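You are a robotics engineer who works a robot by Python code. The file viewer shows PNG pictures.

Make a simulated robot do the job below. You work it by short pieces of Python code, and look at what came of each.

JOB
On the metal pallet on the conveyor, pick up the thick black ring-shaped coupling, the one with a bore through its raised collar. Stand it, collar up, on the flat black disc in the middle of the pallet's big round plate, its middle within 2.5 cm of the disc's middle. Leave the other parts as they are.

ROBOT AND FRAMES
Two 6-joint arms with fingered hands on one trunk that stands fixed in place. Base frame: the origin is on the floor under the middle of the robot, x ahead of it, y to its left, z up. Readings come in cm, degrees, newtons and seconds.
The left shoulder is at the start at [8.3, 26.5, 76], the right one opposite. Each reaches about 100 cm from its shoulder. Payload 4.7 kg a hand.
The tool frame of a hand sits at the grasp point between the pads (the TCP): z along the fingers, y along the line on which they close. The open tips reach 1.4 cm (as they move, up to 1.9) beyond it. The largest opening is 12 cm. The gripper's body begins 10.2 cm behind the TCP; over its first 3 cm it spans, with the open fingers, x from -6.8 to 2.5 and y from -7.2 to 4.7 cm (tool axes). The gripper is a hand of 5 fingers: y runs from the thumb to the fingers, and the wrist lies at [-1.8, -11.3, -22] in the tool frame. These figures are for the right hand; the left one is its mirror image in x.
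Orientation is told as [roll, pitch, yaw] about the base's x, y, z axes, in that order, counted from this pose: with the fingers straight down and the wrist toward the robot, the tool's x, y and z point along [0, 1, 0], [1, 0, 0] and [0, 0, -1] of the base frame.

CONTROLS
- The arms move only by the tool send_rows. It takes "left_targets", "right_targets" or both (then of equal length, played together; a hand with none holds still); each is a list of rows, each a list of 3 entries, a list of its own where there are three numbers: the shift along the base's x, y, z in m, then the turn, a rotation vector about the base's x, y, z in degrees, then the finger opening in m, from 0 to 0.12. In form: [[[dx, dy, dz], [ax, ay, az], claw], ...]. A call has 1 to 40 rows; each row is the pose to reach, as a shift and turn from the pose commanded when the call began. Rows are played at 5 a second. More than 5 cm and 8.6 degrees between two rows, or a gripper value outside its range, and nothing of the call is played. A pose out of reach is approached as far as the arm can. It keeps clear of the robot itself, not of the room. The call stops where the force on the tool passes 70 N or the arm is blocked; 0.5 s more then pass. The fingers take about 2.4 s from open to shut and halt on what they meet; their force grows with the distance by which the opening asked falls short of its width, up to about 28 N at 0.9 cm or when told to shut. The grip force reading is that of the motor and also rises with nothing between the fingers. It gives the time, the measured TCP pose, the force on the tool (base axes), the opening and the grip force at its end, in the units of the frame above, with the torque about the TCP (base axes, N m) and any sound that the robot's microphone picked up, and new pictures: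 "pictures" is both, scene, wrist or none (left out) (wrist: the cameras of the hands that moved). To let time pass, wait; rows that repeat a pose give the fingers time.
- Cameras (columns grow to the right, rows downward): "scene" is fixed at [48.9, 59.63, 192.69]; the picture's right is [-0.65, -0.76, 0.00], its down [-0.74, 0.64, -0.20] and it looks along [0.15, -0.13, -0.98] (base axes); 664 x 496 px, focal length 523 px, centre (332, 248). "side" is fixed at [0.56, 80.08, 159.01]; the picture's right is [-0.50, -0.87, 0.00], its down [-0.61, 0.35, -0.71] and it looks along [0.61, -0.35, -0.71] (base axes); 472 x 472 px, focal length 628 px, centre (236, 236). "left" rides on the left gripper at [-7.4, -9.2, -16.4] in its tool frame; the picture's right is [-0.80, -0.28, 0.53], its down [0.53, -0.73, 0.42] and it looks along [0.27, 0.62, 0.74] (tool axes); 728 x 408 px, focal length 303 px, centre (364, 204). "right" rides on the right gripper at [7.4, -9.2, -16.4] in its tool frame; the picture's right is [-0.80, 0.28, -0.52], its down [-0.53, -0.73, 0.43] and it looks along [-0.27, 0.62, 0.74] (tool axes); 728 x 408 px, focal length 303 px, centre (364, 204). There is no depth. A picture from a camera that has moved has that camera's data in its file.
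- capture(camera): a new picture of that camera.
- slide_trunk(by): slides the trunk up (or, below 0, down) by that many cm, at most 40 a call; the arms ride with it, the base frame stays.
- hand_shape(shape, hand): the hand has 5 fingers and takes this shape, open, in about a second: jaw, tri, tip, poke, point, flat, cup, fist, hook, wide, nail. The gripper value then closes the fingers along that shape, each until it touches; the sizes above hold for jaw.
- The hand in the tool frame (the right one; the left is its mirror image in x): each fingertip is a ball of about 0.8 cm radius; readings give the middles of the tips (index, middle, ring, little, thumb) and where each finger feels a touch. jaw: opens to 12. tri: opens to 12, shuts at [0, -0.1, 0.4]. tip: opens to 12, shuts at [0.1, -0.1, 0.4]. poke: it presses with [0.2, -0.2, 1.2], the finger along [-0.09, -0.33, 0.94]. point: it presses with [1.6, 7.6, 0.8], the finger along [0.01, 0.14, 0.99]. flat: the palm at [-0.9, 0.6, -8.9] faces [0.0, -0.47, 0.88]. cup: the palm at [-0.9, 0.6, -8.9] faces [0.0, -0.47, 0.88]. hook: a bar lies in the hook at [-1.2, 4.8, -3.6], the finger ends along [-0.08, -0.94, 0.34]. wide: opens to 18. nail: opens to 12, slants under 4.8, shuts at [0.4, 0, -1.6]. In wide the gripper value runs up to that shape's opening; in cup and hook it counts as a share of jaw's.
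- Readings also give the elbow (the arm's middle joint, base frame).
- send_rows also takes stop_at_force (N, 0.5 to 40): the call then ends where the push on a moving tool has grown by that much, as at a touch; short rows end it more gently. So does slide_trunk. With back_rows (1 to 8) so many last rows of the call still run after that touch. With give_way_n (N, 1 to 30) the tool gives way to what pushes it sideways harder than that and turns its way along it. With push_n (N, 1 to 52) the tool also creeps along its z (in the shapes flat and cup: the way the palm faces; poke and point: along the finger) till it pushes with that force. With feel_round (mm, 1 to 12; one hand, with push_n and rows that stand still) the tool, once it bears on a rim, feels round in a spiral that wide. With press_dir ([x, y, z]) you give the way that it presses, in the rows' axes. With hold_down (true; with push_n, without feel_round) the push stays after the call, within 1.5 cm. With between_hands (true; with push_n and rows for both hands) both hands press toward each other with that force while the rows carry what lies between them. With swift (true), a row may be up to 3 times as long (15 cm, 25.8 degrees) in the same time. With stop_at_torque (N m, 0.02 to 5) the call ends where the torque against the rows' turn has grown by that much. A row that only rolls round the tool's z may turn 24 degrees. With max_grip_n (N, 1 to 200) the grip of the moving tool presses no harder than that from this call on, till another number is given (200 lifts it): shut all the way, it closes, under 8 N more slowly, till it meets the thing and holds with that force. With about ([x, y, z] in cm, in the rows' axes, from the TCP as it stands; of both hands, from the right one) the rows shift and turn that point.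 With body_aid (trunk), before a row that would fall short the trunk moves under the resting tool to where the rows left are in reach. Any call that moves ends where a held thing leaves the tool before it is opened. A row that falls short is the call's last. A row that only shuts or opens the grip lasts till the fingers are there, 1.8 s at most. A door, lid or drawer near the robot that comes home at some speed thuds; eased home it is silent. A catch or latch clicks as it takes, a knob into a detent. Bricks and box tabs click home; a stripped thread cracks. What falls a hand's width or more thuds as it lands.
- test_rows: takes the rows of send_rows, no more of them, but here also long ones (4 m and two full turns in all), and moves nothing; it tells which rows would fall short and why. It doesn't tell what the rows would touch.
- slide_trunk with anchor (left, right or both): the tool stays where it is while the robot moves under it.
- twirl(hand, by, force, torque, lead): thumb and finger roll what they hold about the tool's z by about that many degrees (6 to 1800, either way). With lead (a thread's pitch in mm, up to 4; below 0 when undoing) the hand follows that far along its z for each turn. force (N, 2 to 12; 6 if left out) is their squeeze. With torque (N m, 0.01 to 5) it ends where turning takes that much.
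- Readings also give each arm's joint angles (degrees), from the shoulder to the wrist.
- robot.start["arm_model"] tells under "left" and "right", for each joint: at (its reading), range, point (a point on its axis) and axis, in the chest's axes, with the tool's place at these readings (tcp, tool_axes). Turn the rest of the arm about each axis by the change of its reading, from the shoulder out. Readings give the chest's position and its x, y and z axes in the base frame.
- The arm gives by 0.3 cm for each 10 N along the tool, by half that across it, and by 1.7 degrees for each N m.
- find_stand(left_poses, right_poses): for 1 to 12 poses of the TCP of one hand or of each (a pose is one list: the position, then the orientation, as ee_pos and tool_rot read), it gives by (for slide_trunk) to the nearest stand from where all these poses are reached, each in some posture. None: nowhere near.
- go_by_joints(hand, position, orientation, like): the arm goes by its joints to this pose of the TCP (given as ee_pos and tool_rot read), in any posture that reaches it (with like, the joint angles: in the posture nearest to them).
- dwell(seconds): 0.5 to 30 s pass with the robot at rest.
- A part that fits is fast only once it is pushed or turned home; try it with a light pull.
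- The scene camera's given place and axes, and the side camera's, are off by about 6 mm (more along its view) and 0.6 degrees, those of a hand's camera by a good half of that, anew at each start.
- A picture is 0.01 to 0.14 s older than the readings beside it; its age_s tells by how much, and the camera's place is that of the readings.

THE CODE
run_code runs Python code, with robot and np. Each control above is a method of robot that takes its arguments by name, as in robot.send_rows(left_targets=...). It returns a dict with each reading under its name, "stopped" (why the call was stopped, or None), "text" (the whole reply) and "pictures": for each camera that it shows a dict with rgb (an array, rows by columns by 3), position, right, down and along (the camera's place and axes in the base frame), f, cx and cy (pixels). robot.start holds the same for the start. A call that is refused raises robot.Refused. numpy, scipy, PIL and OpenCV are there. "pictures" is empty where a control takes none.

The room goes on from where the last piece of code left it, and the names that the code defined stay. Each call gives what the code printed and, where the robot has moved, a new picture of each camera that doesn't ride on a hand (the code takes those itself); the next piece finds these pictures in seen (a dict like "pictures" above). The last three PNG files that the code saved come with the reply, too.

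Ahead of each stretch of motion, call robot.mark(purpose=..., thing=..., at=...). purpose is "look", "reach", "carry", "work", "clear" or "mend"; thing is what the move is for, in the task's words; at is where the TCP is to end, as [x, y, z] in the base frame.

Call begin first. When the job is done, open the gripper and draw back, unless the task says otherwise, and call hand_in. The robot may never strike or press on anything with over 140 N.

Request:
begin()

```text
The code runs in /workdir/runs/start0.
clock: 0.0
left_ee_pos: [35.13, 56.34, 103.71]
left_tool_rot: [-0.1, 0.1, 0.0]
left_wrist_force: [0.6, -0.4, -0.9]
left_ft_torque: [-0.01, 0.01, 0.01]
left_gripper_width: 11.96
left_grip_force: 0.0
left_shape: jaw
left_fingertips: [[-0.71, 6.78, 0.36], [1.32, 6.78, 0.5], [3.24, 6.82, 0.0], [5.05, 6.68, -2.17], [-0.03, -6.93, 0.26]]
left_joint angles: [37.3, 132.9, 0.0, 83.5, 129.2, -93.1, 5.3]
left_elbow: [-0.28, 58.6, 103.36]
right_ee_pos: [70.79, 3.44, 103.79]
right_tool_rot: [-0.1, 0.0, 0.0]
right_wrist_force: [0.4, 0.2, 0.9]
right_ft_torque: [0.0, -0.01, -0.01]
right_gripper_width: 11.97
right_grip_force: 0.0
right_shape: jaw
right_fingertips: [[0.69, 6.83, 0.39], [-1.29, 6.85, 0.52], [-3.28, 6.85, 0.1], [-5.14, 6.6, -2.22], [-0.01, -6.85, 0.33]]
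right_joint angles: [122.3, 7.6, 0.0, 32.8, 13.7, -113.8, 26.0]
right_elbow: [42.89, -11.65, 100.9]
trunk travel left (down, up): [-23.2, 70.8]
chest position: [0.31, 0.14, 75.55]
chest axes: [[1.0, 0.0, -0.0031], [0.0, 1.0, -0.0026], [0.0031, 0.0026, 1.0]]
at 0 s; pictures: scene, side
```

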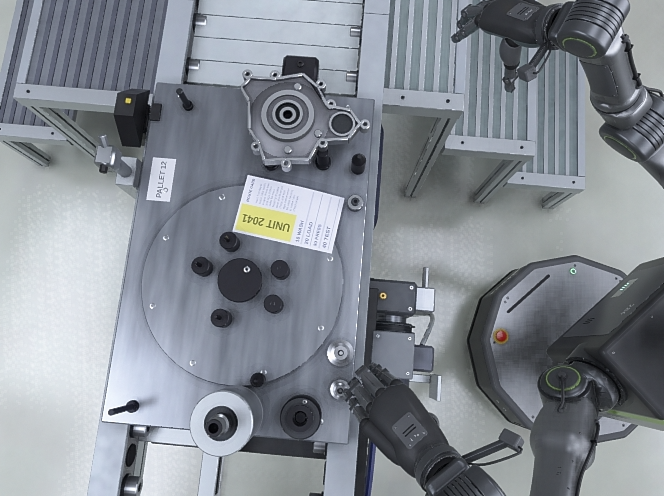

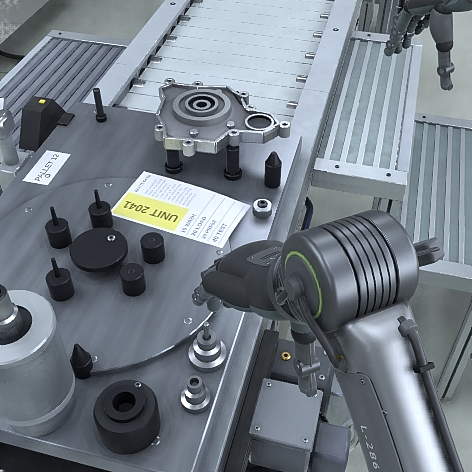

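```python
from PIL import Image
import numpy as np
S=robot.start
print(S.keys())
P=S['pictures']
for k,v in P.items():
    print(k,{a:b for a,b in v.items() if a!='rgb'})
def crop(p,box,s,name):
    im=Image.fromarray(p['rgb']).crop(box)
    im=im.resize((im.width*s,im.height*s),Image.BICUBIC); im.save(name)
crop(P['scene'],(170,320,390,480),5,'a.png')
crop(P['side'],(0,300,240,472),5,'b.png')
crop(P['side'],(20,170,220,330),5,'c.png')
print(S['arm_model'])
```

```text
dict_keys(['stopped', 'text', 'clock', 'left_ee_pos', 'left_tool_rot', 'left_wrist_force', 'left_ft_torque', 'left_gripper_width', 'left_grip_force', 'left_shape', 'left_fingertips', 'left_joint angles', 'left_elbow', 'right_ee_pos', 'right_tool_rot', 'right_wrist_force', 'right_ft_torque', 'right_gripper_width', 'right_grip_force', 'right_shape', 'right_fingertips', 'right_joint angles', 'right_elbow', 'trunk travel left (down, up)', 'chest position', 'chest axes', 'pictures', 'arm_model'])
scene {'position': array([ 48.9 ,  59.63, 192.69]), 'right': array([-0.6508, -0.7592,  0.    ]), 'down': array([-0.7445,  0.6382, -0.1959]), 'along': array([ 0.1487, -0.1275, -0.9806]), 'f': 523.0, 'cx': 332.0, 'cy': 248.0, 'age_s': 0.041}
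right {'position': array([ 61.43,  11.  , 120.34]), 'right': array([ 0.2791, -0.8039,  0.5252]), 'down': array([-0.7329, -0.5317, -0.4245]), 'along': array([ 0.6205, -0.2664, -0.7376]), 'f': 302.8, 'cx': 364.0, 'cy': 204.0, 'age_s': 0.026}
left {'position': array([ 25.92,  48.96, 120.24]), 'right': array([-0.2802, -0.8045, -0.5236]), 'down': array([-0.7336,  0.5313, -0.4237]), 'along': array([ 0.6191,  0.2655, -0.739 ]), 'f': 302.8, 'cx': 364.0, 'cy': 204.0, 'age_s': 0.049}
side {'position': array([  0.56,  80.08, 159.01]), 'right': array([-0.501 , -0.8654,  0.    ]), 'down': array([-0.6109,  0.3537, -0.7083]), 'along': array([ 0.613 , -0.3549, -0.7059]), 'f': 628.2, 'cx': 236.0, 'cy': 236.0, 'age_s': 0.041}
{'left': {'at': [37.32, 132.92, 0.0, 83.51, 129.22, -93.1, 5.25], 'range': [[-66.0, 170.0], [-23.0, 147.0], [0.0, 0.0], [2.0, 144.0], [-164.0, 164.0], [-115.0, 115.0], [-172.0, 172.0]], 'point': [[6.77, 18.93, 0.1], [8.12, 26.35, 0.56], [4.72, 36.05, 8.21], [-0.63, 58.09, 27.94], [6.14, 59.61, 36.38], [22.96, 57.53, 50.68], [26.29, 57.55, 46.3]], 'axis': [[0.0009, -0.9546, -0.298], [0.7935, -0.1807, 0.5812], [0.0, 0.0, 0.0], [0.5479, 0.6279, -0.5528], [-0.7584, 0.0939, -0.645], [-0.0729, -0.9956, -0.0593], [-0.6058, -0.003, 0.7956]], 'slides': [False, False, False, False, False, False, False], 'tcp': [34.41, 55.83, 28.7], 'tool_axes': [[0.0001, 1.0, 0.0039], [1.0, -0.0001, 0.005], [0.005, 0.0039, -1.0]]}, 'right': {'at': [122.28, 7.59, 0.0, 32.76, 13.68, -113.82, 26.0], 'range': [[-66.0, 170.0], [-23.0, 147.0], [0.0, 0.0], [2.0, 144.0], [-164.0, 164.0], [-115.0, 115.0], [-172.0, 172.0]], 'point': [[6.77, -19.32, 0.0], [8.65, -25.87, 3.27], [19.3, -21.85, 9.12], [42.44, -11.68, 25.4], [49.63, -7.65, 32.57], [58.71, 1.17, 50.77], [62.04, 1.19, 46.4]], 'axis': [[-0.0009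, -0.9561, 0.2931], [0.5366, -0.2478, -0.8067], [0.0, 0.0, 0.0], [0.1398, -0.9166, 0.3745], [0.4094, 0.3979, 0.821], [0.349, -0.8998, 0.262], [0.6058, 0.0032, -0.7956]], 'slides': [False, False, False, False, False, False, False], 'tcp': [70.16, 3.04, 28.81], 'tool_axes': [[-0.0001, 1.0, 0.004], [1.0, 0.0001, 0.005], [0.005, 0.004, -1.0]]}}
at 0 s; pictures: a.png, b.png, c.png
```

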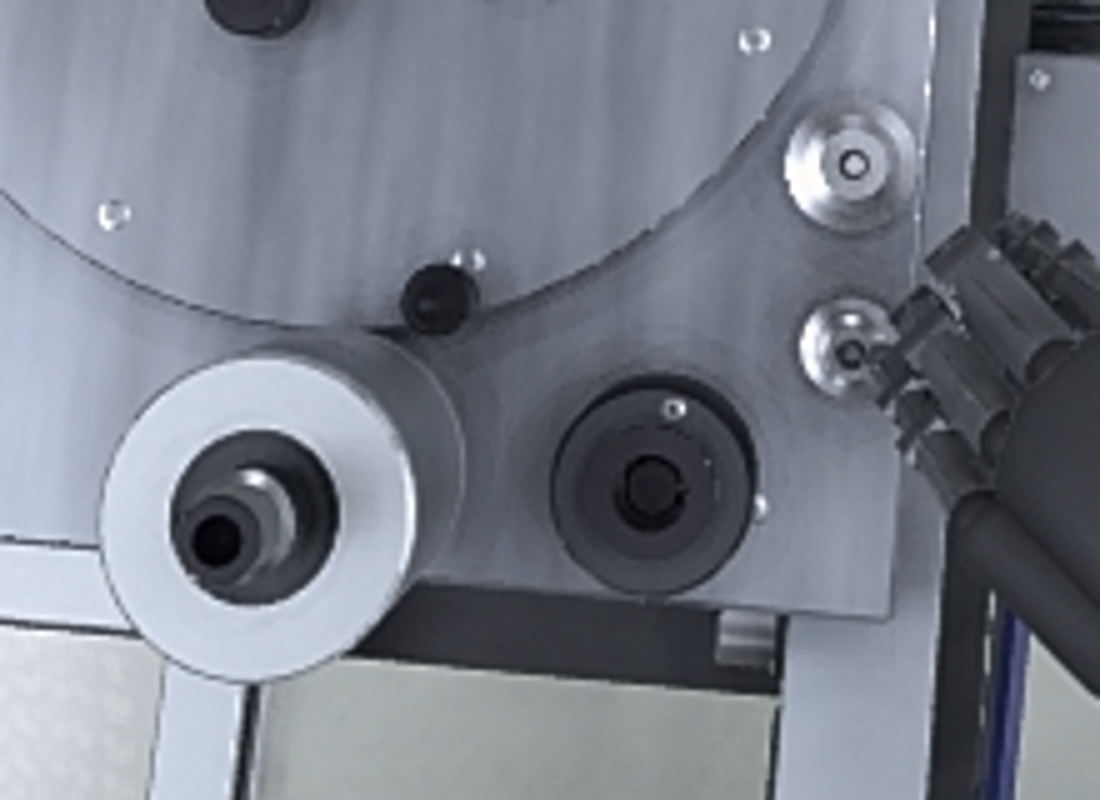

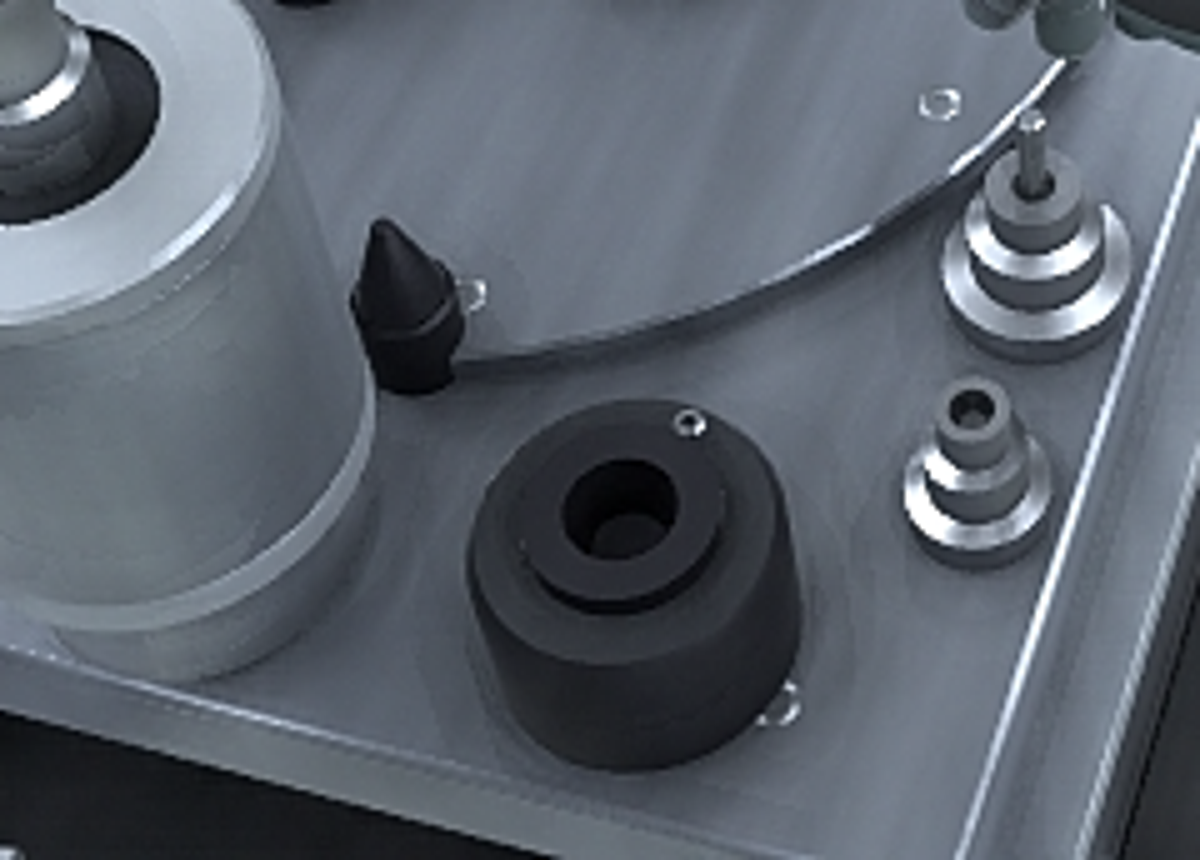

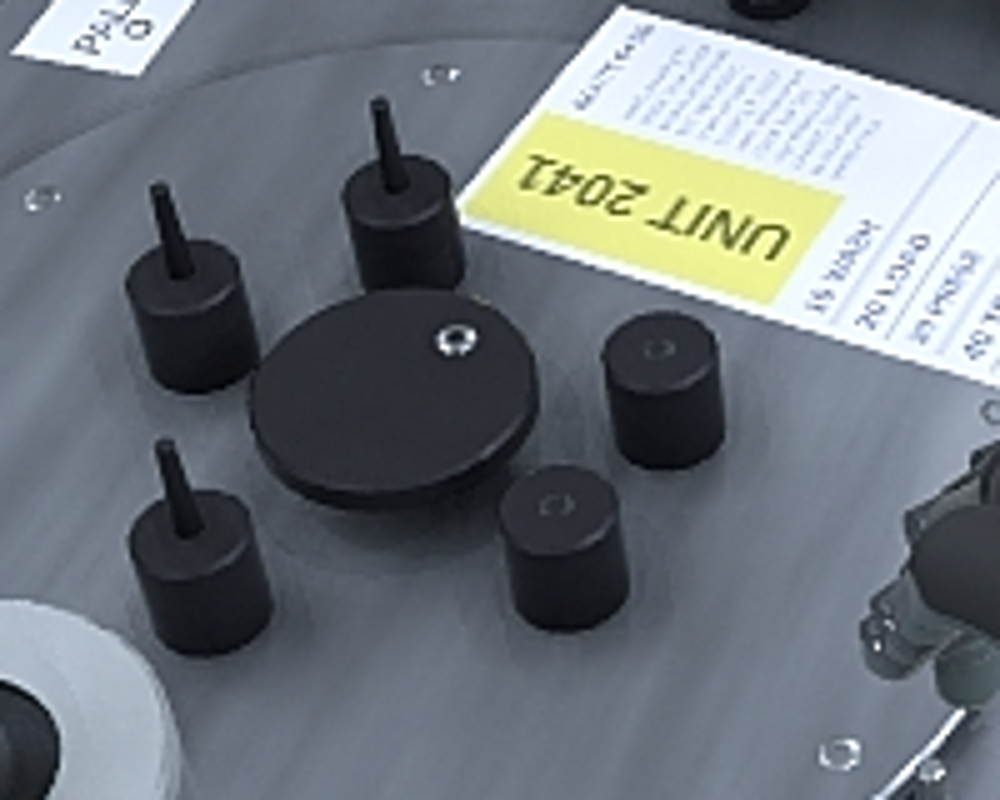

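```python
def ray(p,u,v):
    d=p['along']+p['right']*(u-p['cx'])/p['f']+p['down']*(v-p['cy'])/p['f']
    return np.array(p['position'],float),d/np.linalg.norm(d)
def tri(obs):
    A=np.zeros((3,3));b=np.zeros(3);R=[]
    for p,u,v in obs:
        o,d=ray(p,u,v);M=np.eye(3)-np.outer(d,d);A+=M;b+=M@o;R.append((o,M))
    x=np.linalg.solve(A,b)
    return x.round(2),[round(float(np.linalg.norm(M@(x-o))),2) for o,M in R]
def proj(p,X):
    d=np.array(X,float)-p['position']
    z=d@p['along'];return np.array([p['cx']+p['f']*(d@p['right'])/z,p['cy']+p['f']*(d@p['down'])/z])
def onz(p,u,v,z):
    o,d=ray(p,u,v);return o+d*(z-o[2])/d[2]
sc,sd=P['scene'],P['side']
def A(u,v):return (sc,170+u/5,320+v/5)
def B(u,v):return (sd,u/5,300+v/5)
def C(u,v):return (sd,20+u/5,170+v/5)
print('bore top',tri([A(651,492),B(621,510)]))
print('screw on coupling',tri([A(674,408),B(689,423)]))
print('pallet screw',tri([A(757,507),B(778,704)]))
print('plate screw',tri([A(754,40),B(940,104)]))
print('plate screw2',tri([A(468,260),B(470,294)]))
print('cone tip',tri([A(428,305),B(382,222)]))
print('small bush',tri([A(851,354),B(972,410)]))
print('big bush pin',tri([A(853,164),B(1032,122)]))
print('disc screw',tri([(sc,247,269.5),C(456,339)]))
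print('disc centre',tri([(sc,239.5,280),C(394,392)]))
crop(sc,(170,210,310,350),7,'a.png')
Image.fromarray(P['left']['rgb']).resize((1456,816),Image.BICUBIC).save('b.png')
Image.fromarray(P['right']['rgb']).resize((1456,816),Image.BICUBIC).save('c.png')
```

```text
bore top (array([43.37, 71.92, 88.54]), [0.35, 0.35])
screw on coupling (array([45.14, 69.34, 88.01]), [0.34, 0.34])
pallet screw (array([39.82, 69.83, 82.32]), [0.32, 0.32])
plate screw (array([54.  , 57.83, 83.91]), [0.36, 0.36])
plate screw2 (array([54.87, 72.36, 83.65]), [0.35, 0.35])
cone tip (array([54.3 , 74.05, 89.04]), [0.24, 0.24])
small bush (array([42.14, 62.78, 87.52]), [0.43, 0.43])
big bush pin (array([47.59, 58.  , 90.47]), [0.45, 0.45])
disc screw (array([72.71, 61.81, 87.23]), [0.19, 0.19])
disc centre (array([72.15, 64.3 , 86.57]), [0.24, 0.24])
at 0 s; pictures: a.png, b.png, c.png
```

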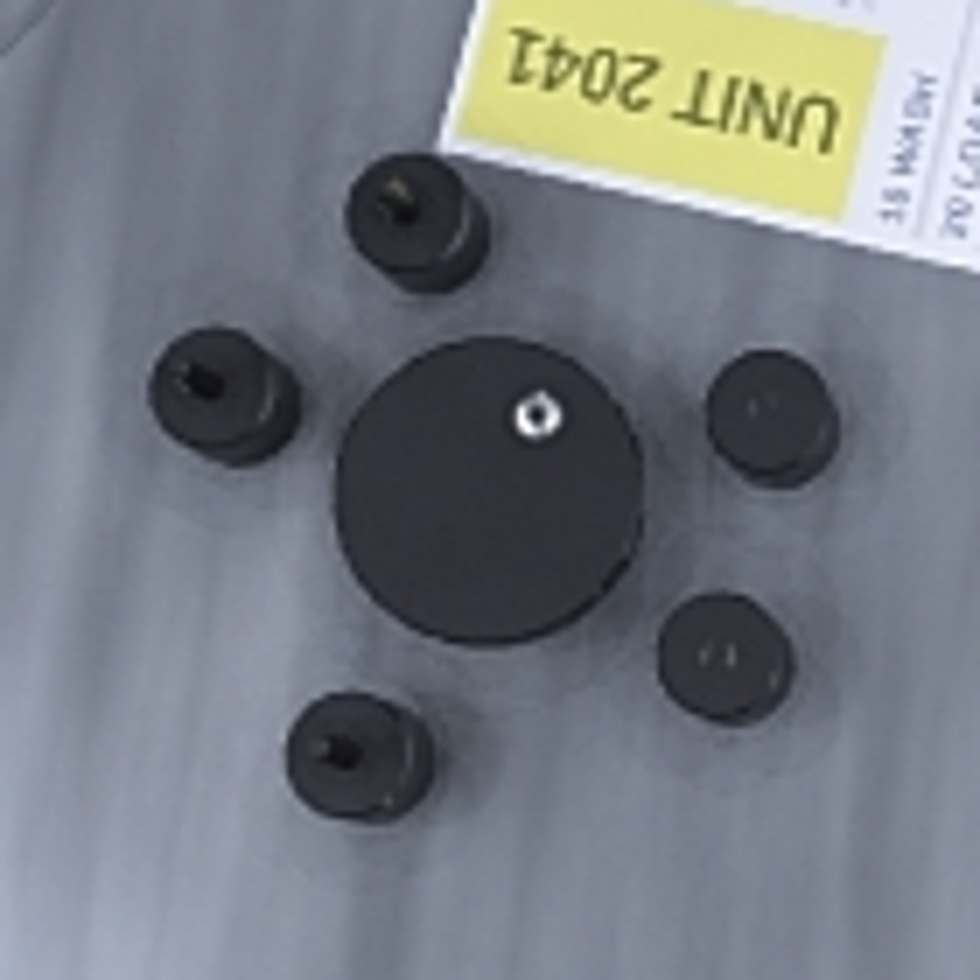

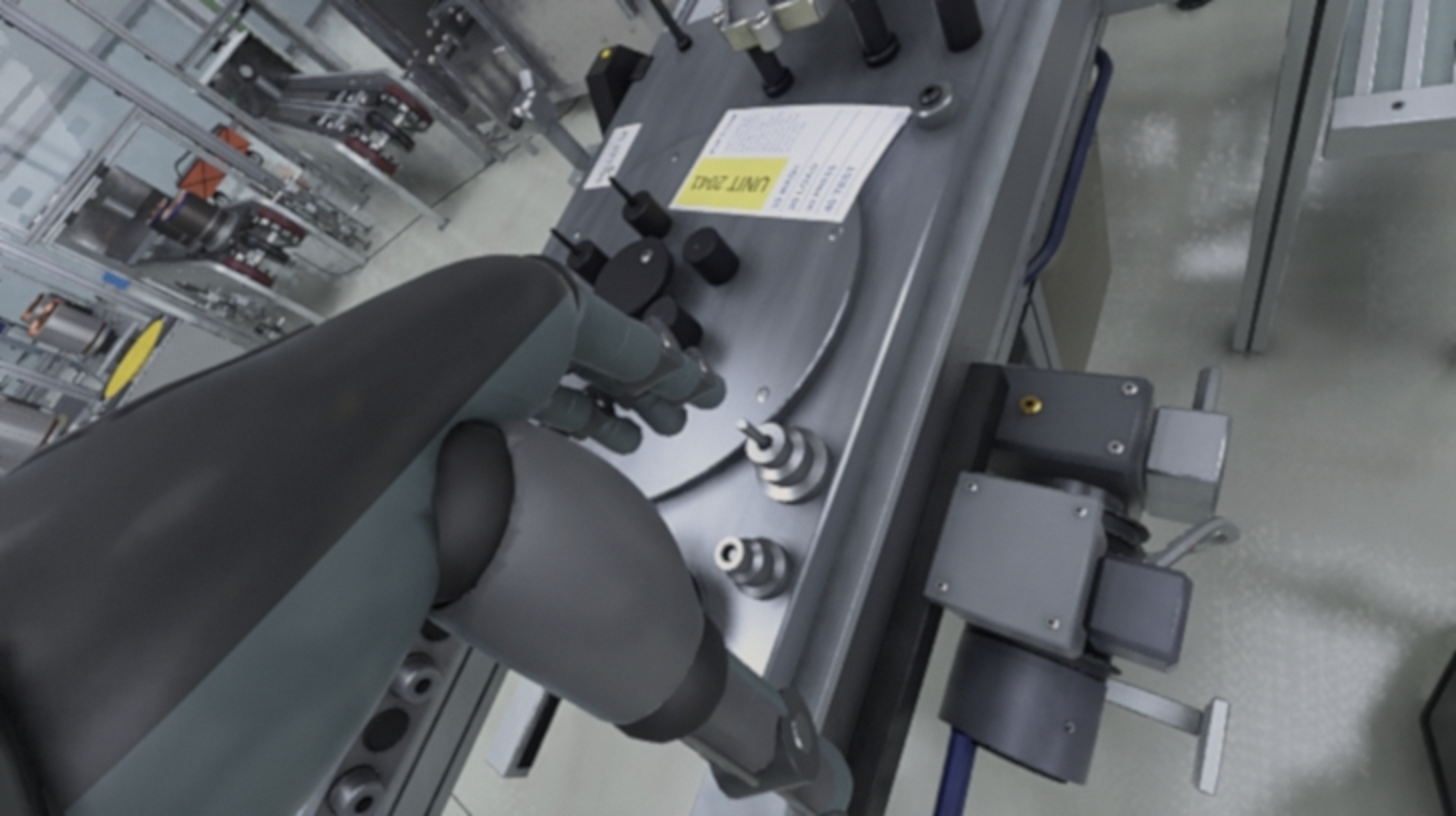

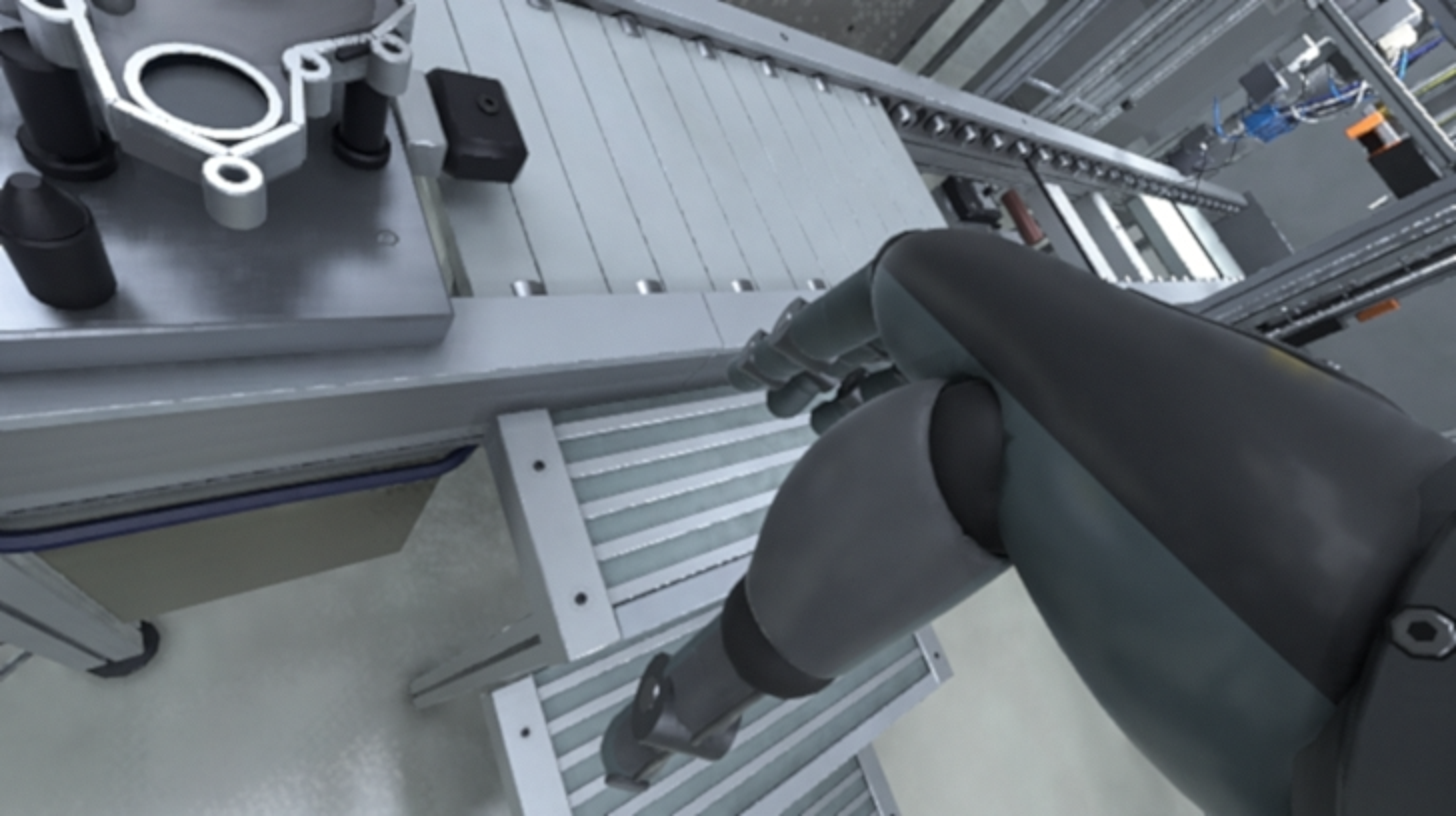

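```python
crop(P['left'],(260,30,480,310),4,'a.png')
crop(sc,(130,130,390,370),4,'b.png')
crop(sd,(0,130,300,370),4,'c.png')
```

```text
at 0 s; pictures: a.png, b.png, c.png
```

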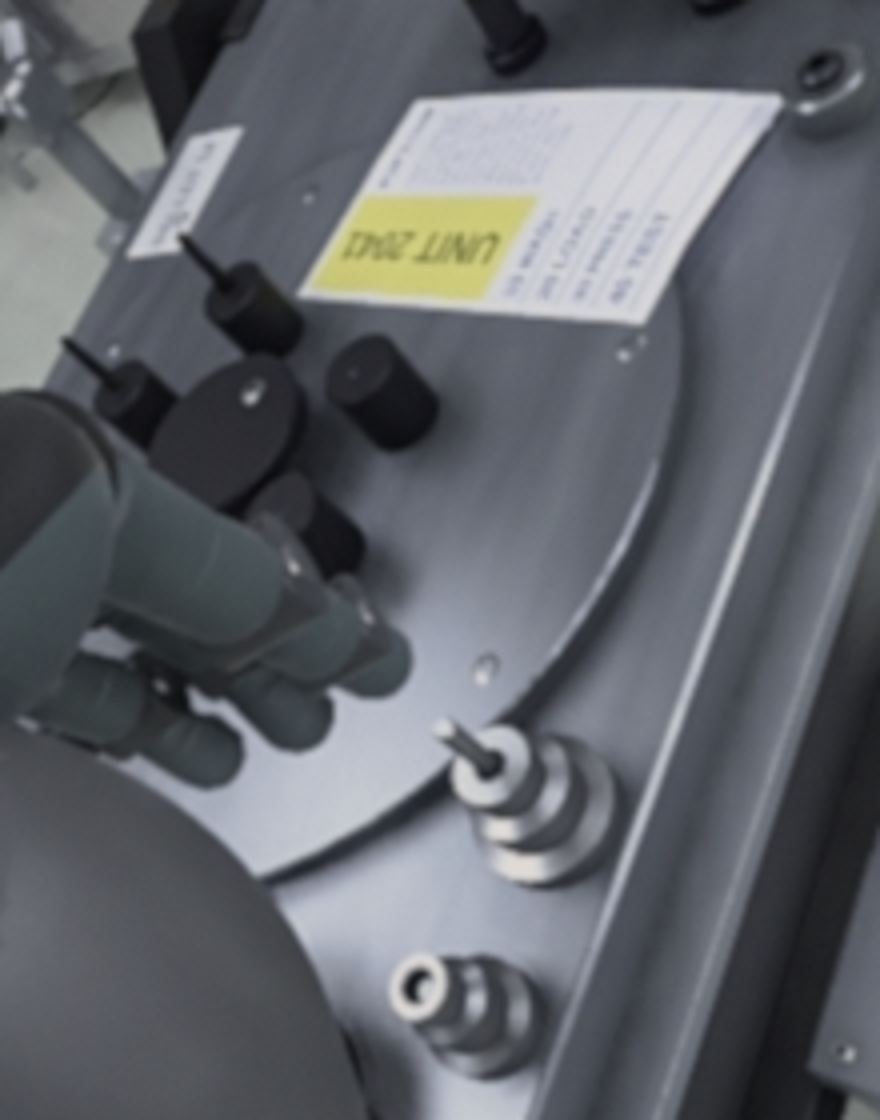

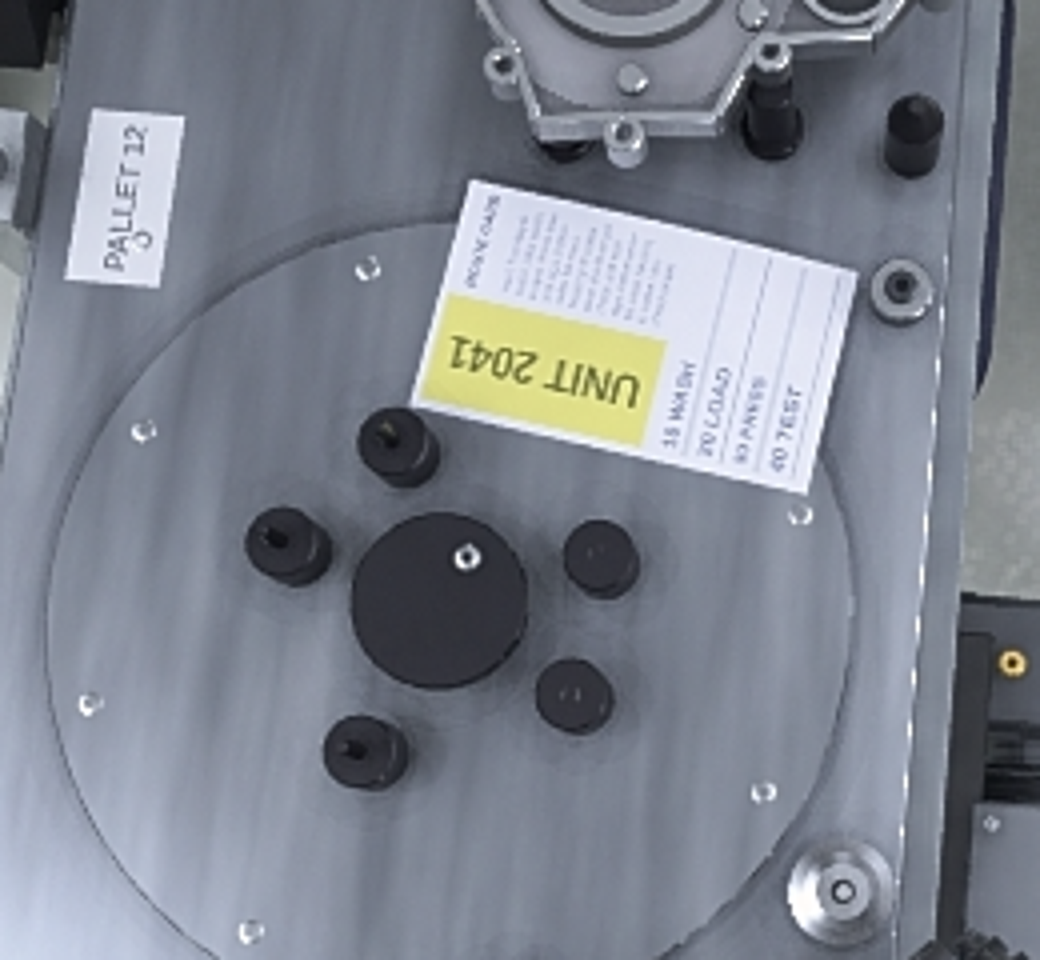

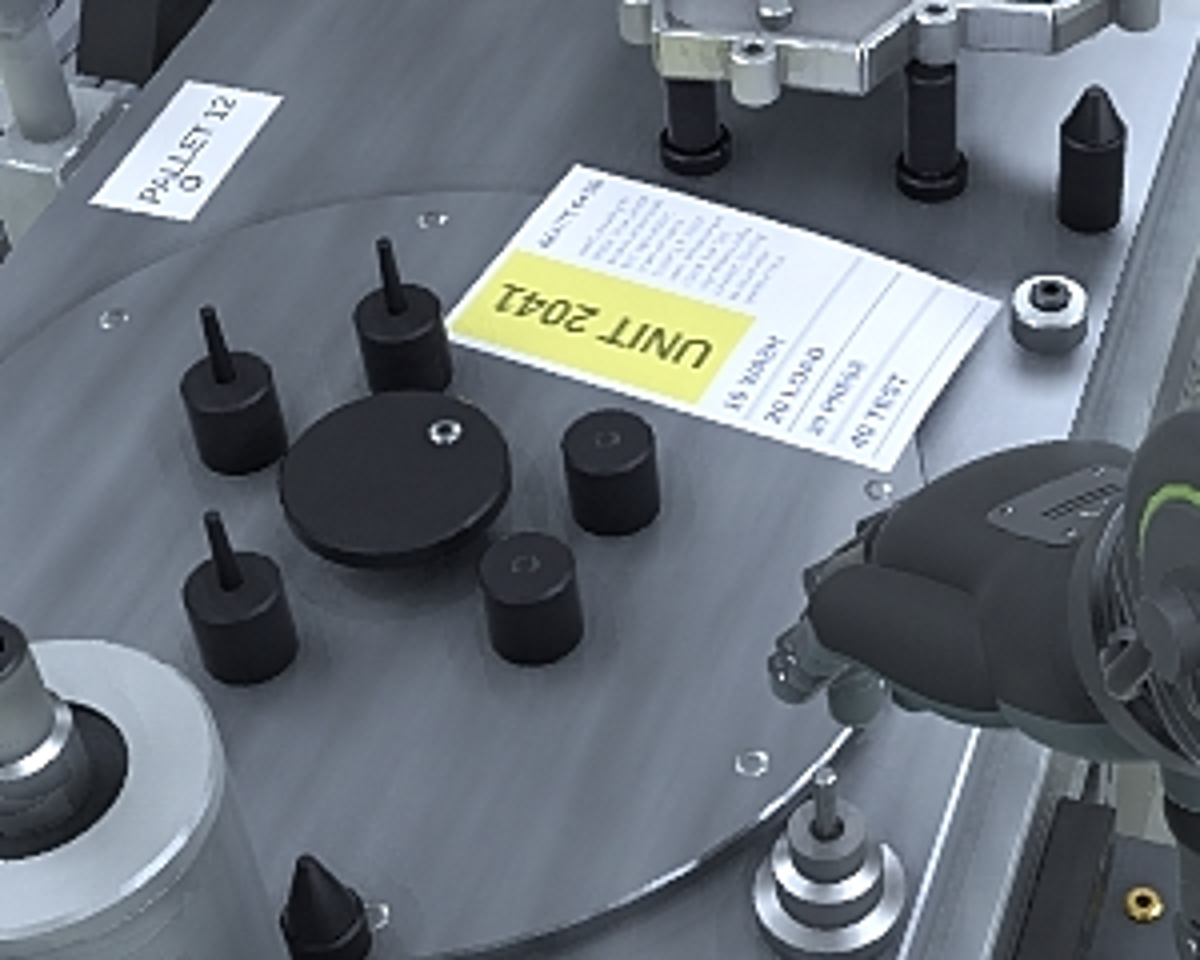

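```python
from scipy.optimize import least_squares
from scipy.spatial.transform import Rotation as Rot
cams={'sc':sc,'sd':sd,'l0':P['left']}
l=lambda u,v:('l0',260+u/4,30+v/4)
s=lambda u,v:('sc',130+u/4,130+v/4)
d=lambda u,v:('sd',u/4,130+v/4)
a=lambda u,v:('sc',170+u/5,320+v/5)
b=lambda u,v:('sd',u/5,300+v/5)
F={
'discscrew':[l(253,391),s(467,557),d(445,431)],
'ps1':[l(486,667),s(763,792),d(752,763)],
'ps2':[l(630,348),s(799,515),d(878,489)],
'ps3':[l(308,195),s(368,268),d(431,219)],
'ps4':[s(144,431),d(114,319)],
'ps5':[a(468,260),b(470,294)],
'pap1':[l(300,296),s(411,403),d(444,331)],
'pap2':[l(642,324),s(806,493),d(889,471)],
'pap3':[l(783,97),s(857,272),d(1002,302)],
'pap4':[l(416,101),s(471,180),d(577,164)],
'lab1':[l(243,127),s(184,116),d(284,95)],
'lab2':[l(128,257),s(65,279),d(89,203)],
'bigpin':[l(443,729),s(843,891),d(826,775)],
'smallbush':[l(418,988),a(851,354),b(972,410)],
'bolt':[l(820,66),s(901,285),d(1050,291)],
'brass':[('l0',1031/2,405/2),s(1012,662),d(1143,903)],
'pinA':[l(184,236),s(381,431),d(384,240)],
'pinB':[l(68,341),s(262,533),d(207,309)],
'pinC':[s(341,747),d(211,514)],
'postD':[l(354,372),s(597,553),d(608,438)],
'postE':[s(571,694),d(526,564)],
'bore':[a(651,492),b(621,510)],
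'cscrew':[a(674,408),b(689,423)],
'palscrew':[a(757,507),b(778,704)],
'cone':[a(428,305),b(382,222)],
}
def adj(p,x):
    R=Rot.from_rotvec(np.radians(x[3:6])).as_matrix()
    q=dict(p);q['position']=p['position']+x[:3]
    for k in('right','down','along'):q[k]=R@p[k]
    return q
def bundle(cams,F):
    cn=list(cams);fn=list(F)
    X0=np.array([tri([(cams[c],u,v) for c,u,v in F[k]])[0] for k in fn])
    def res(x):
        cs={c:adj(cams[c],x[6*i:6*i+6]) for i,c in enumerate(cn)}
        X=x[6*len(cn):].reshape(-1,3);r=[]
        for k,Xk in zip(fn,X):
            for c,u,v in F[k]: r+=list((proj(cs[c],Xk)-[u,v])/0.5)
        for i,c in enumerate(cn):
            sg=(0.45,0.4) if c in('sc','sd') else (0.25,0.25)
            r+=list(x[6*i:6*i+3]/sg[0])+list(x[6*i+3:6*i+6]/sg[1])
        return np.array(r)
    o=least_squares(res,np.r_[np.zeros(6*len(cn)),X0.ravel()],loss='soft_l1')
    cs={c:adj(cams[c],o.x[6*i:6*i+6]) for i,c in enumerate(cn)}
    X=dict(zip(fn,o.x[6*len(cn):].reshape(-1,3)))
    for i,c in enumerate(cn):print(c,o.x[6*i:6*i+6].round(2))
    for k in fn:print(k,X[k].round(2),[round(float(np.linalg.norm(proj(cs[c],X[k])-[u,v])),1) for c,u,v in F[k]])
    return cs,X
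cs,X=bundle(cams,F)
```

```text
sc [-0.22 -0.25  0.17  0.12  0.3   0.35]
sd [ 0.97  0.47 -0.14 -0.31 -0.19 -0.17]
l0 [-0.07 -0.03 -0.01  0.05  0.    0.09]
discscrew [71.53 62.07 89.68] [0.2, 0.1, 0.2]
ps1 [53.27 58.17 86.57] [0.5, 0.2, 0.3]
ps2 [62.85 47.63 86.61] [0.2, 0.4, 0.3]
ps3 [87.67 56.63 86.47] [0.4, 0.5, 0.1]
ps4 [88.32 70.86 86.37] [0.1, 0.1]
ps5 [53.93 72.29 86.49] [0.6, 0.3]
pap1 [80.36 59.22 86.59] [0.4, 0.6, 1.4]
pap2 [63.52 46.72 86.63] [0.1, 0.1, 0.0]
pap3 [71.05 36.84 85.52] [0.3, 0.4, 0.2]
pap4 [87.98 49.36 86.51] [0.2, 0.0, 0.3]
lab1 [101.3   58.86  85.25] [0.2, 0.1, 0.1]
lab2 [98.18 69.25 85.11] [0.5, 0.2, 0.4]
bigpin [47.01 58.33 93.  ] [0.1, 0.4, 0.4]
smallbush [41.65 63.01 90.11] [0.1, 0.2, 0.1]
bolt [68.64 35.89 87.54] [0.2, 0.1, 0.3]
brass [50.34 41.95 69.61] [0.2, 0.1, 0.4]
pinA [78.16 61.22 94.11] [1.4, 0.6, 0.6]
pinB [77.98 68.61 93.87] [1.0, 0.9, 0.5]
pinC [67.32 72.03 94.06] [0.1, 0.1]
postD [67.27 57.07 90.41] [1.0, 0.6, 0.5]
postE [62.79 62.37 90.41] [0.0, 0.0]
bore [42.79 71.9  91.22] [0.0, 0.0]
cscrew [44.54 69.4  90.65] [0.1, 0.1]
palscrew [39.35 69.87 85.3 ] [0.4, 0.2]
cone [53.43 73.99 91.62] [0.2, 0.2]
at 0 s; pictures: none, as the robot has not moved
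```

```python
crop(P['right'],(0,0,280,200),4,'a.png')
crop(sc,(230,40,400,200),6,'b.png')
crop(sd,(140,60,340,200),6,'c.png')
```

```text
at 0 s; pictures: a.png, b.png, c.png
```

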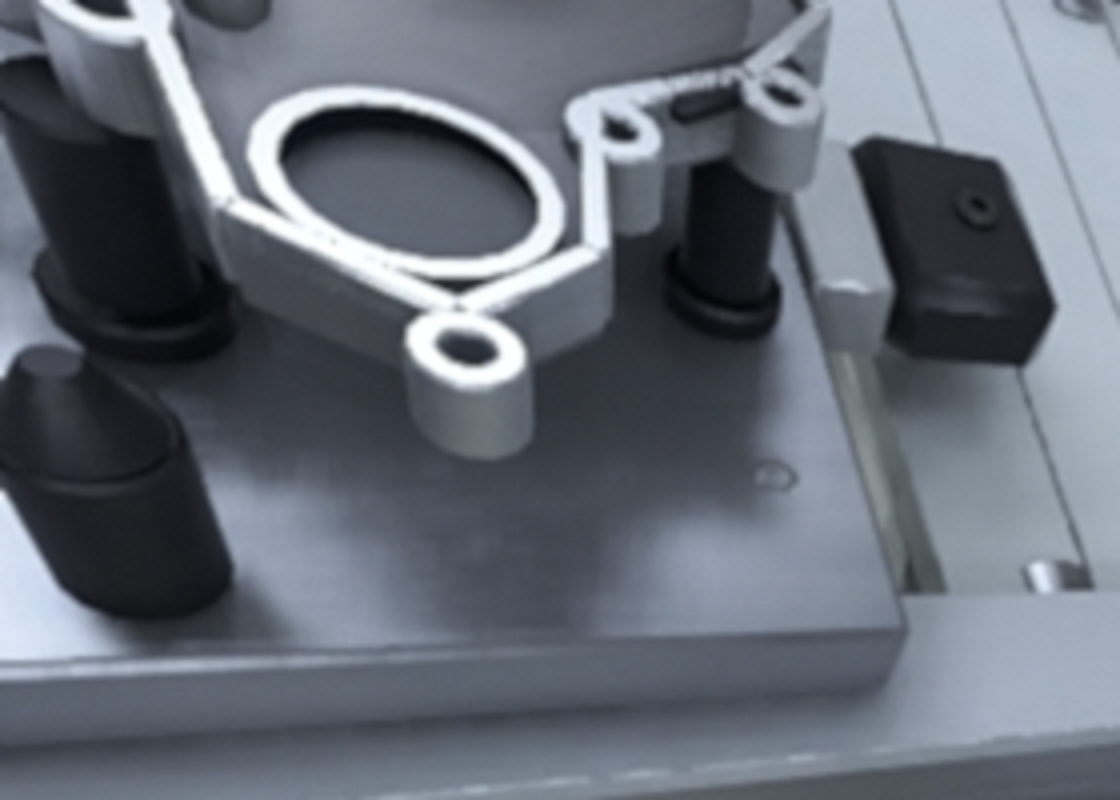

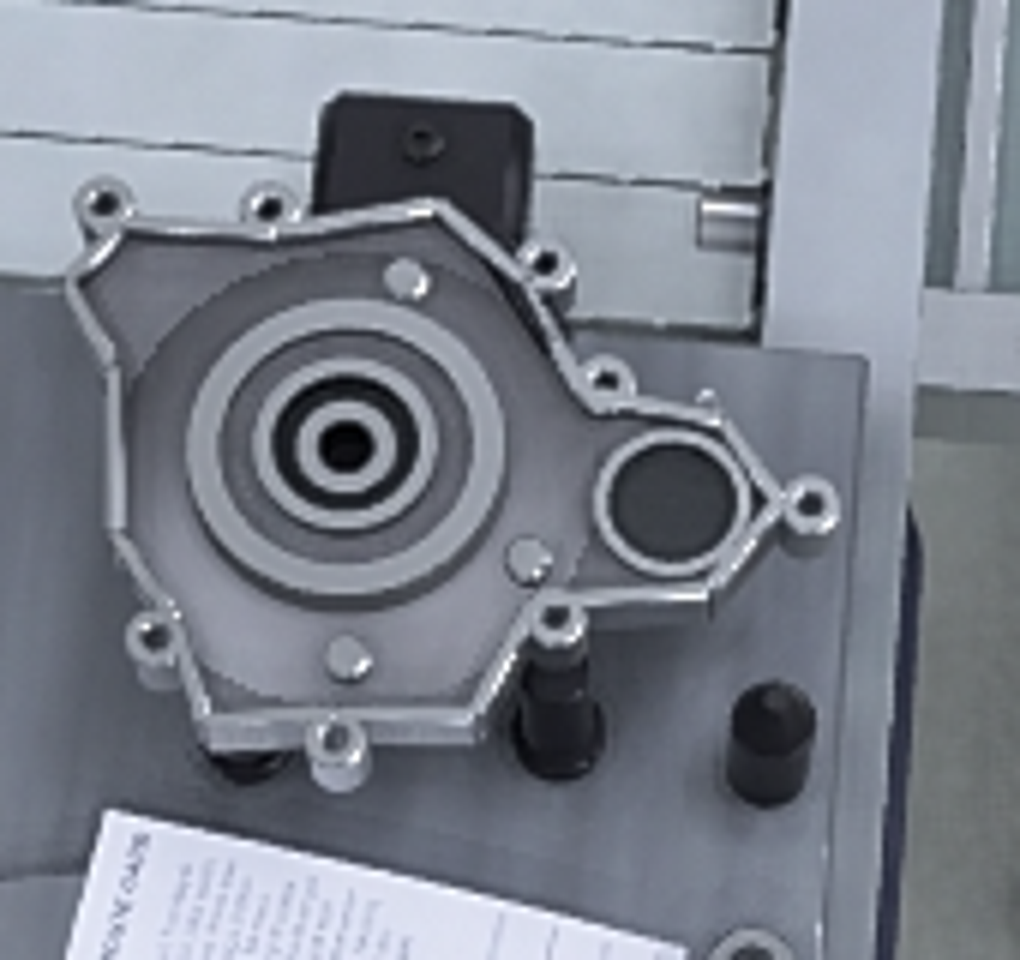

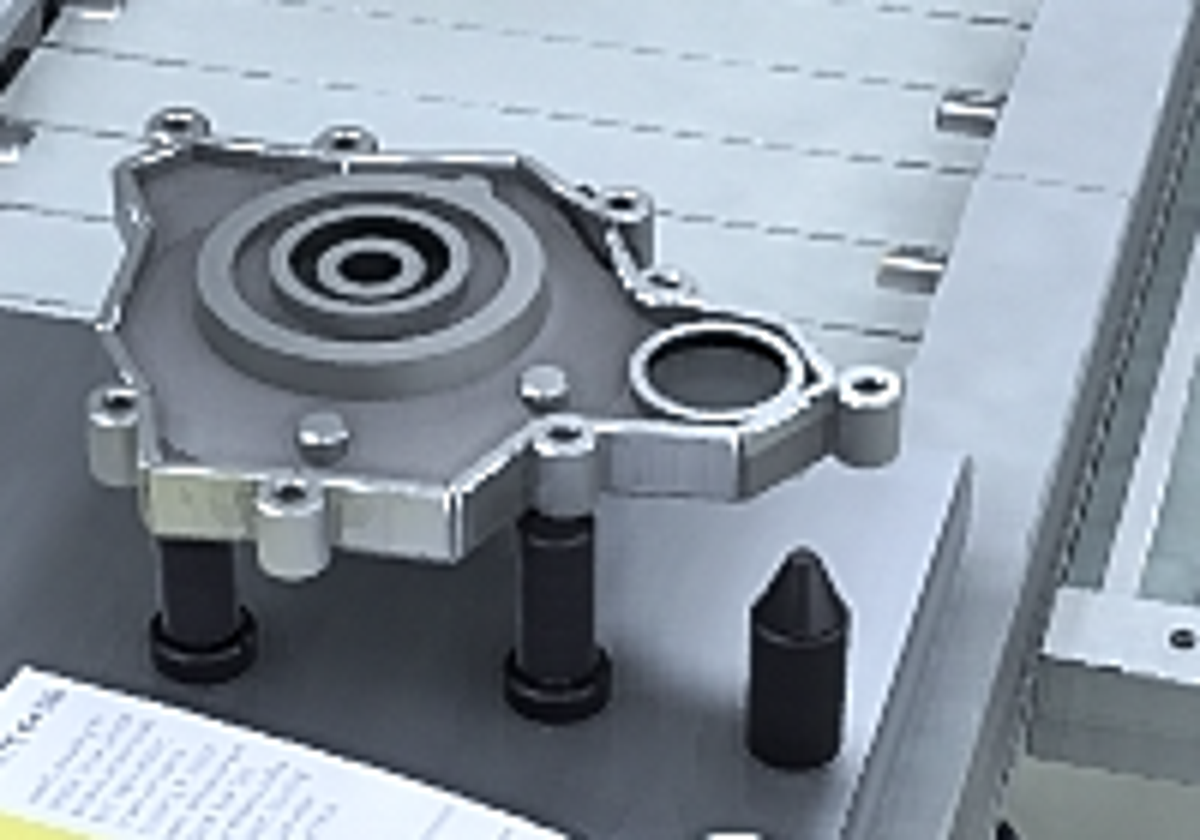

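```python
cams['r0']=P['right']
r=lambda u,v:('r0',u/4,v/4)
s2=lambda u,v:('sc',230+u/6,40+v/6)
d2=lambda u,v:('sd',140+u/6,60+v/6)
F.update({
'boss1':[r(466,347),s2(812,503),d2(869,385)],
'boss2':[r(620,130),s2(606,379),d2(664,279)],
'boss3':[r(783,94),s2(546,262),d2(622,203)],
'corner':[r(906,627),s2(867,355),d2(970,456)],
'cone2':[r(48,361),s2(775,703),d2(802,553)],
'stop':[r(978,207),s2(422,140)],
'boss4':[s2(104,202),d2(177,124)],
'boss5':[s2(152,636),d2(116,401)],
'railhole':[('r0',539/2,465/2),d2(1183,637),('sc',404,98.3)],
})
cs,X=bundle(cams,F)
```

```text
sc [-0.06 -0.22  0.12  0.25  0.31  0.68]
sd [ 0.81  0.68 -0.29 -0.44 -0.41  0.07]
l0 [ 0.01  0.07  0.07  0.09 -0.25  0.44]
r0 [-0.13 -0.14 -0.03 -0.03  0.22 -0.09]
discscrew [71.58 62.45 90.02] [0.2, 0.1, 0.3]
ps1 [53.41 58.46 86.8 ] [0.5, 0.3, 0.3]
ps2 [63.   47.99 86.92] [0.2, 0.6, 0.3]
ps3 [87.63 57.11 86.94] [0.4, 0.4, 0.1]
ps4 [88.22 71.3  86.81] [0.1, 0.1]
ps5 [53.99 72.57 86.7 ] [0.5, 0.3]
pap1 [80.36 59.66 87.01] [0.4, 0.7, 1.4]
pap2 [63.67 47.09 86.94] [0.1, 0.1, 0.1]
pap3 [71.21 37.29 85.9 ] [0.3, 0.2, 0.2]
pap4 [87.97 49.87 86.99] [0.2, 0.1, 0.2]
lab1 [101.14  59.41  85.83] [0.2, 0.1, 0.1]
lab2 [98.   69.74 85.65] [0.4, 0.2, 0.3]
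bigpin [47.17 58.59 93.14] [0.2, 0.3, 0.4]
smallbush [41.79 63.24 90.24] [0.1, 0.2, 0.1]
bolt [68.82 36.32 87.9 ] [0.2, 0.3, 0.1]
brass [50.57 42.28 70.01] [0.3, 0.2, 0.2]
pinA [78.17 61.63 94.45] [1.4, 0.6, 0.6]
pinB [77.95 69.01 94.22] [0.9, 0.7, 0.4]
pinC [67.35 72.37 94.29] [0.1, 0.1]
postD [67.37 57.44 90.71] [1.0, 0.6, 0.5]
postE [62.88 62.7  90.66] [0.0, 0.0]
bore [42.88 72.13 91.33] [0.2, 0.1]
cscrew [44.64 69.63 90.78] [0.2, 0.2]
palscrew [39.46 70.08 85.45] [0.5, 0.3]
cone [53.49 74.26 91.78] [0.3, 0.2]
boss1 [78.41 25.98 94.76] [0.0, 0.2, 0.2]
boss2 [86.29 28.33 94.68] [0.2, 0.0, 0.4]
boss3 [90.89 27.15 94.66] [0.1, 0.1, 0.2]
corner [84.16 17.65 85.82] [0.2, 0.5, 0.5]
cone2 [74.39 30.82 92.88] [0.1, 0.4, 0.3]
stop [100.7   25.09  87.27] [0.0, 0.1]
boss4 [102.29  37.26  94.56] [0.1, 0.1]
boss5 [88.94 45.69 94.6 ] [0.0, 0.0]
railhole [83.58  7.63 74.67] [0.1, 0.4, 0.6]
at 0 s; pictures: none, as the robot has not moved
```

```python
from PIL import ImageDraw
def circ(c,r,n=72):
    t=np.linspace(0,2*np.pi,n);return np.c_[c[0]+r*np.cos(t),c[1]+r*np.sin(t),np.full(n,c[2])]
def overlay(p,box,sca,curves,name,gamma=0.6,pts=[]):
    rgb=(255*(p['rgb']/255.)**gamma).astype(np.uint8)
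    im=Image.fromarray(rgb).crop(box);im=im.resize((im.width*sca,im.height*sca),Image.BICUBIC)
    D=ImageDraw.Draw(im)
    for cv in curves:
        q=[tuple((proj(p,x)-box[:2])*sca) for x in cv];D.line(q,fill=(255,0,0),width=1)
    for x in pts:
        q=(proj(p,x)-box[:2])*sca;D.ellipse([q[0]-4,q[1]-4,q[0]+4,q[1]+4],outline=(0,255,0))
    im.save(name)
def fitc(obs,x0):
    def res(x):
        return [np.linalg.norm(onz(cs[c],u,v,x[2])[:2]-x[:2])-x[3] for c,u,v in obs]
    o=least_squares(res,x0);return o.x.round(2),np.round(o.fun,2)
c5=lambda u,v:('sd',20+u/5,170+v/5)
s7=lambda u,v:('sc',170+u/7,210+v/7)
print('disc',fitc([s7(335,490),s7(487,337),s7(385,372),s7(380,600),s7(485,640),s7(640,485),c5(251,400),c5(400,289),c5(537,375),c5(385,494),c5(300,322),c5(490,455)],[71,64,90,4]))
print('body top',fitc([a(553,495),a(650,597),a(750,495),a(652,390),a(580,565),a(722,565),b(470,545),b(625,664),b(782,520),b(635,400),b(520,630),b(740,612)],[43,72,90,4]))
print('rotor top',fitc([a(101,520),a(258,683),a(416,520),a(260,356),a(147,405),a(370,635),b(278,100),b(0,325),b(200,250),d(80,641),d(222,760)],[55,83,98,6]))
print('rotor tip',tri([(cs['sc'],170+215/5,320+543/5),(cs['sd'],-3,291)]))
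```

```text
disc (array([71.  , 64.81, 89.5 ,  4.39]), array([-0.08, -0.09,  0.07, -0.04, -0.02, -0.05, -0.04,  0.05, -0.01,
        0.11,  0.09,  0.02]))
body top (array([42.77, 72.12, 90.73,  3.68]), array([ 0.07,  0.05, -0.05,  0.02,  0.06, -0.01,  0.07, -0.04,  0.08,
       -0.11, -0.18,  0.07]))
rotor top (array([ 51.2 ,  81.09, 102.65,   5.22]), array([ 0.01, -0.04, -0.05, -0.07,  0.06,  0.05, -0.01, -0.07,  0.13,
        0.03, -0.02]))
rotor tip (array([ 51.27,  80.98, 108.48]), [0.22, 0.22])
at 0 s; pictures: none, as the robot has not moved
```

```python
cc=np.array([42.8,72.1]);dc=np.array([71.0,64.8])
cv=[circ([*cc,90.6],3.7),circ([*cc,85.5],3.7),circ([*cc,91.35],2.35),circ([*cc,91.35],1.3),circ([51.2,81.1,102.6],5.2),circ([51.2,81.1,88],5.2),circ([*dc,89.7],4.4),circ([*dc,86.8],4.4)]
overlay(cs['sd'],(60,340,220,472),7,cv,'a.png')
overlay(cs['sc'],(250,370,350,460),10,cv,'b.png')
overlay(cs['sd'],(60,340,220,472),7,[],'c.png',gamma=0.5)
```

```text
at 0 s; pictures: a.png, b.png, c.png
```

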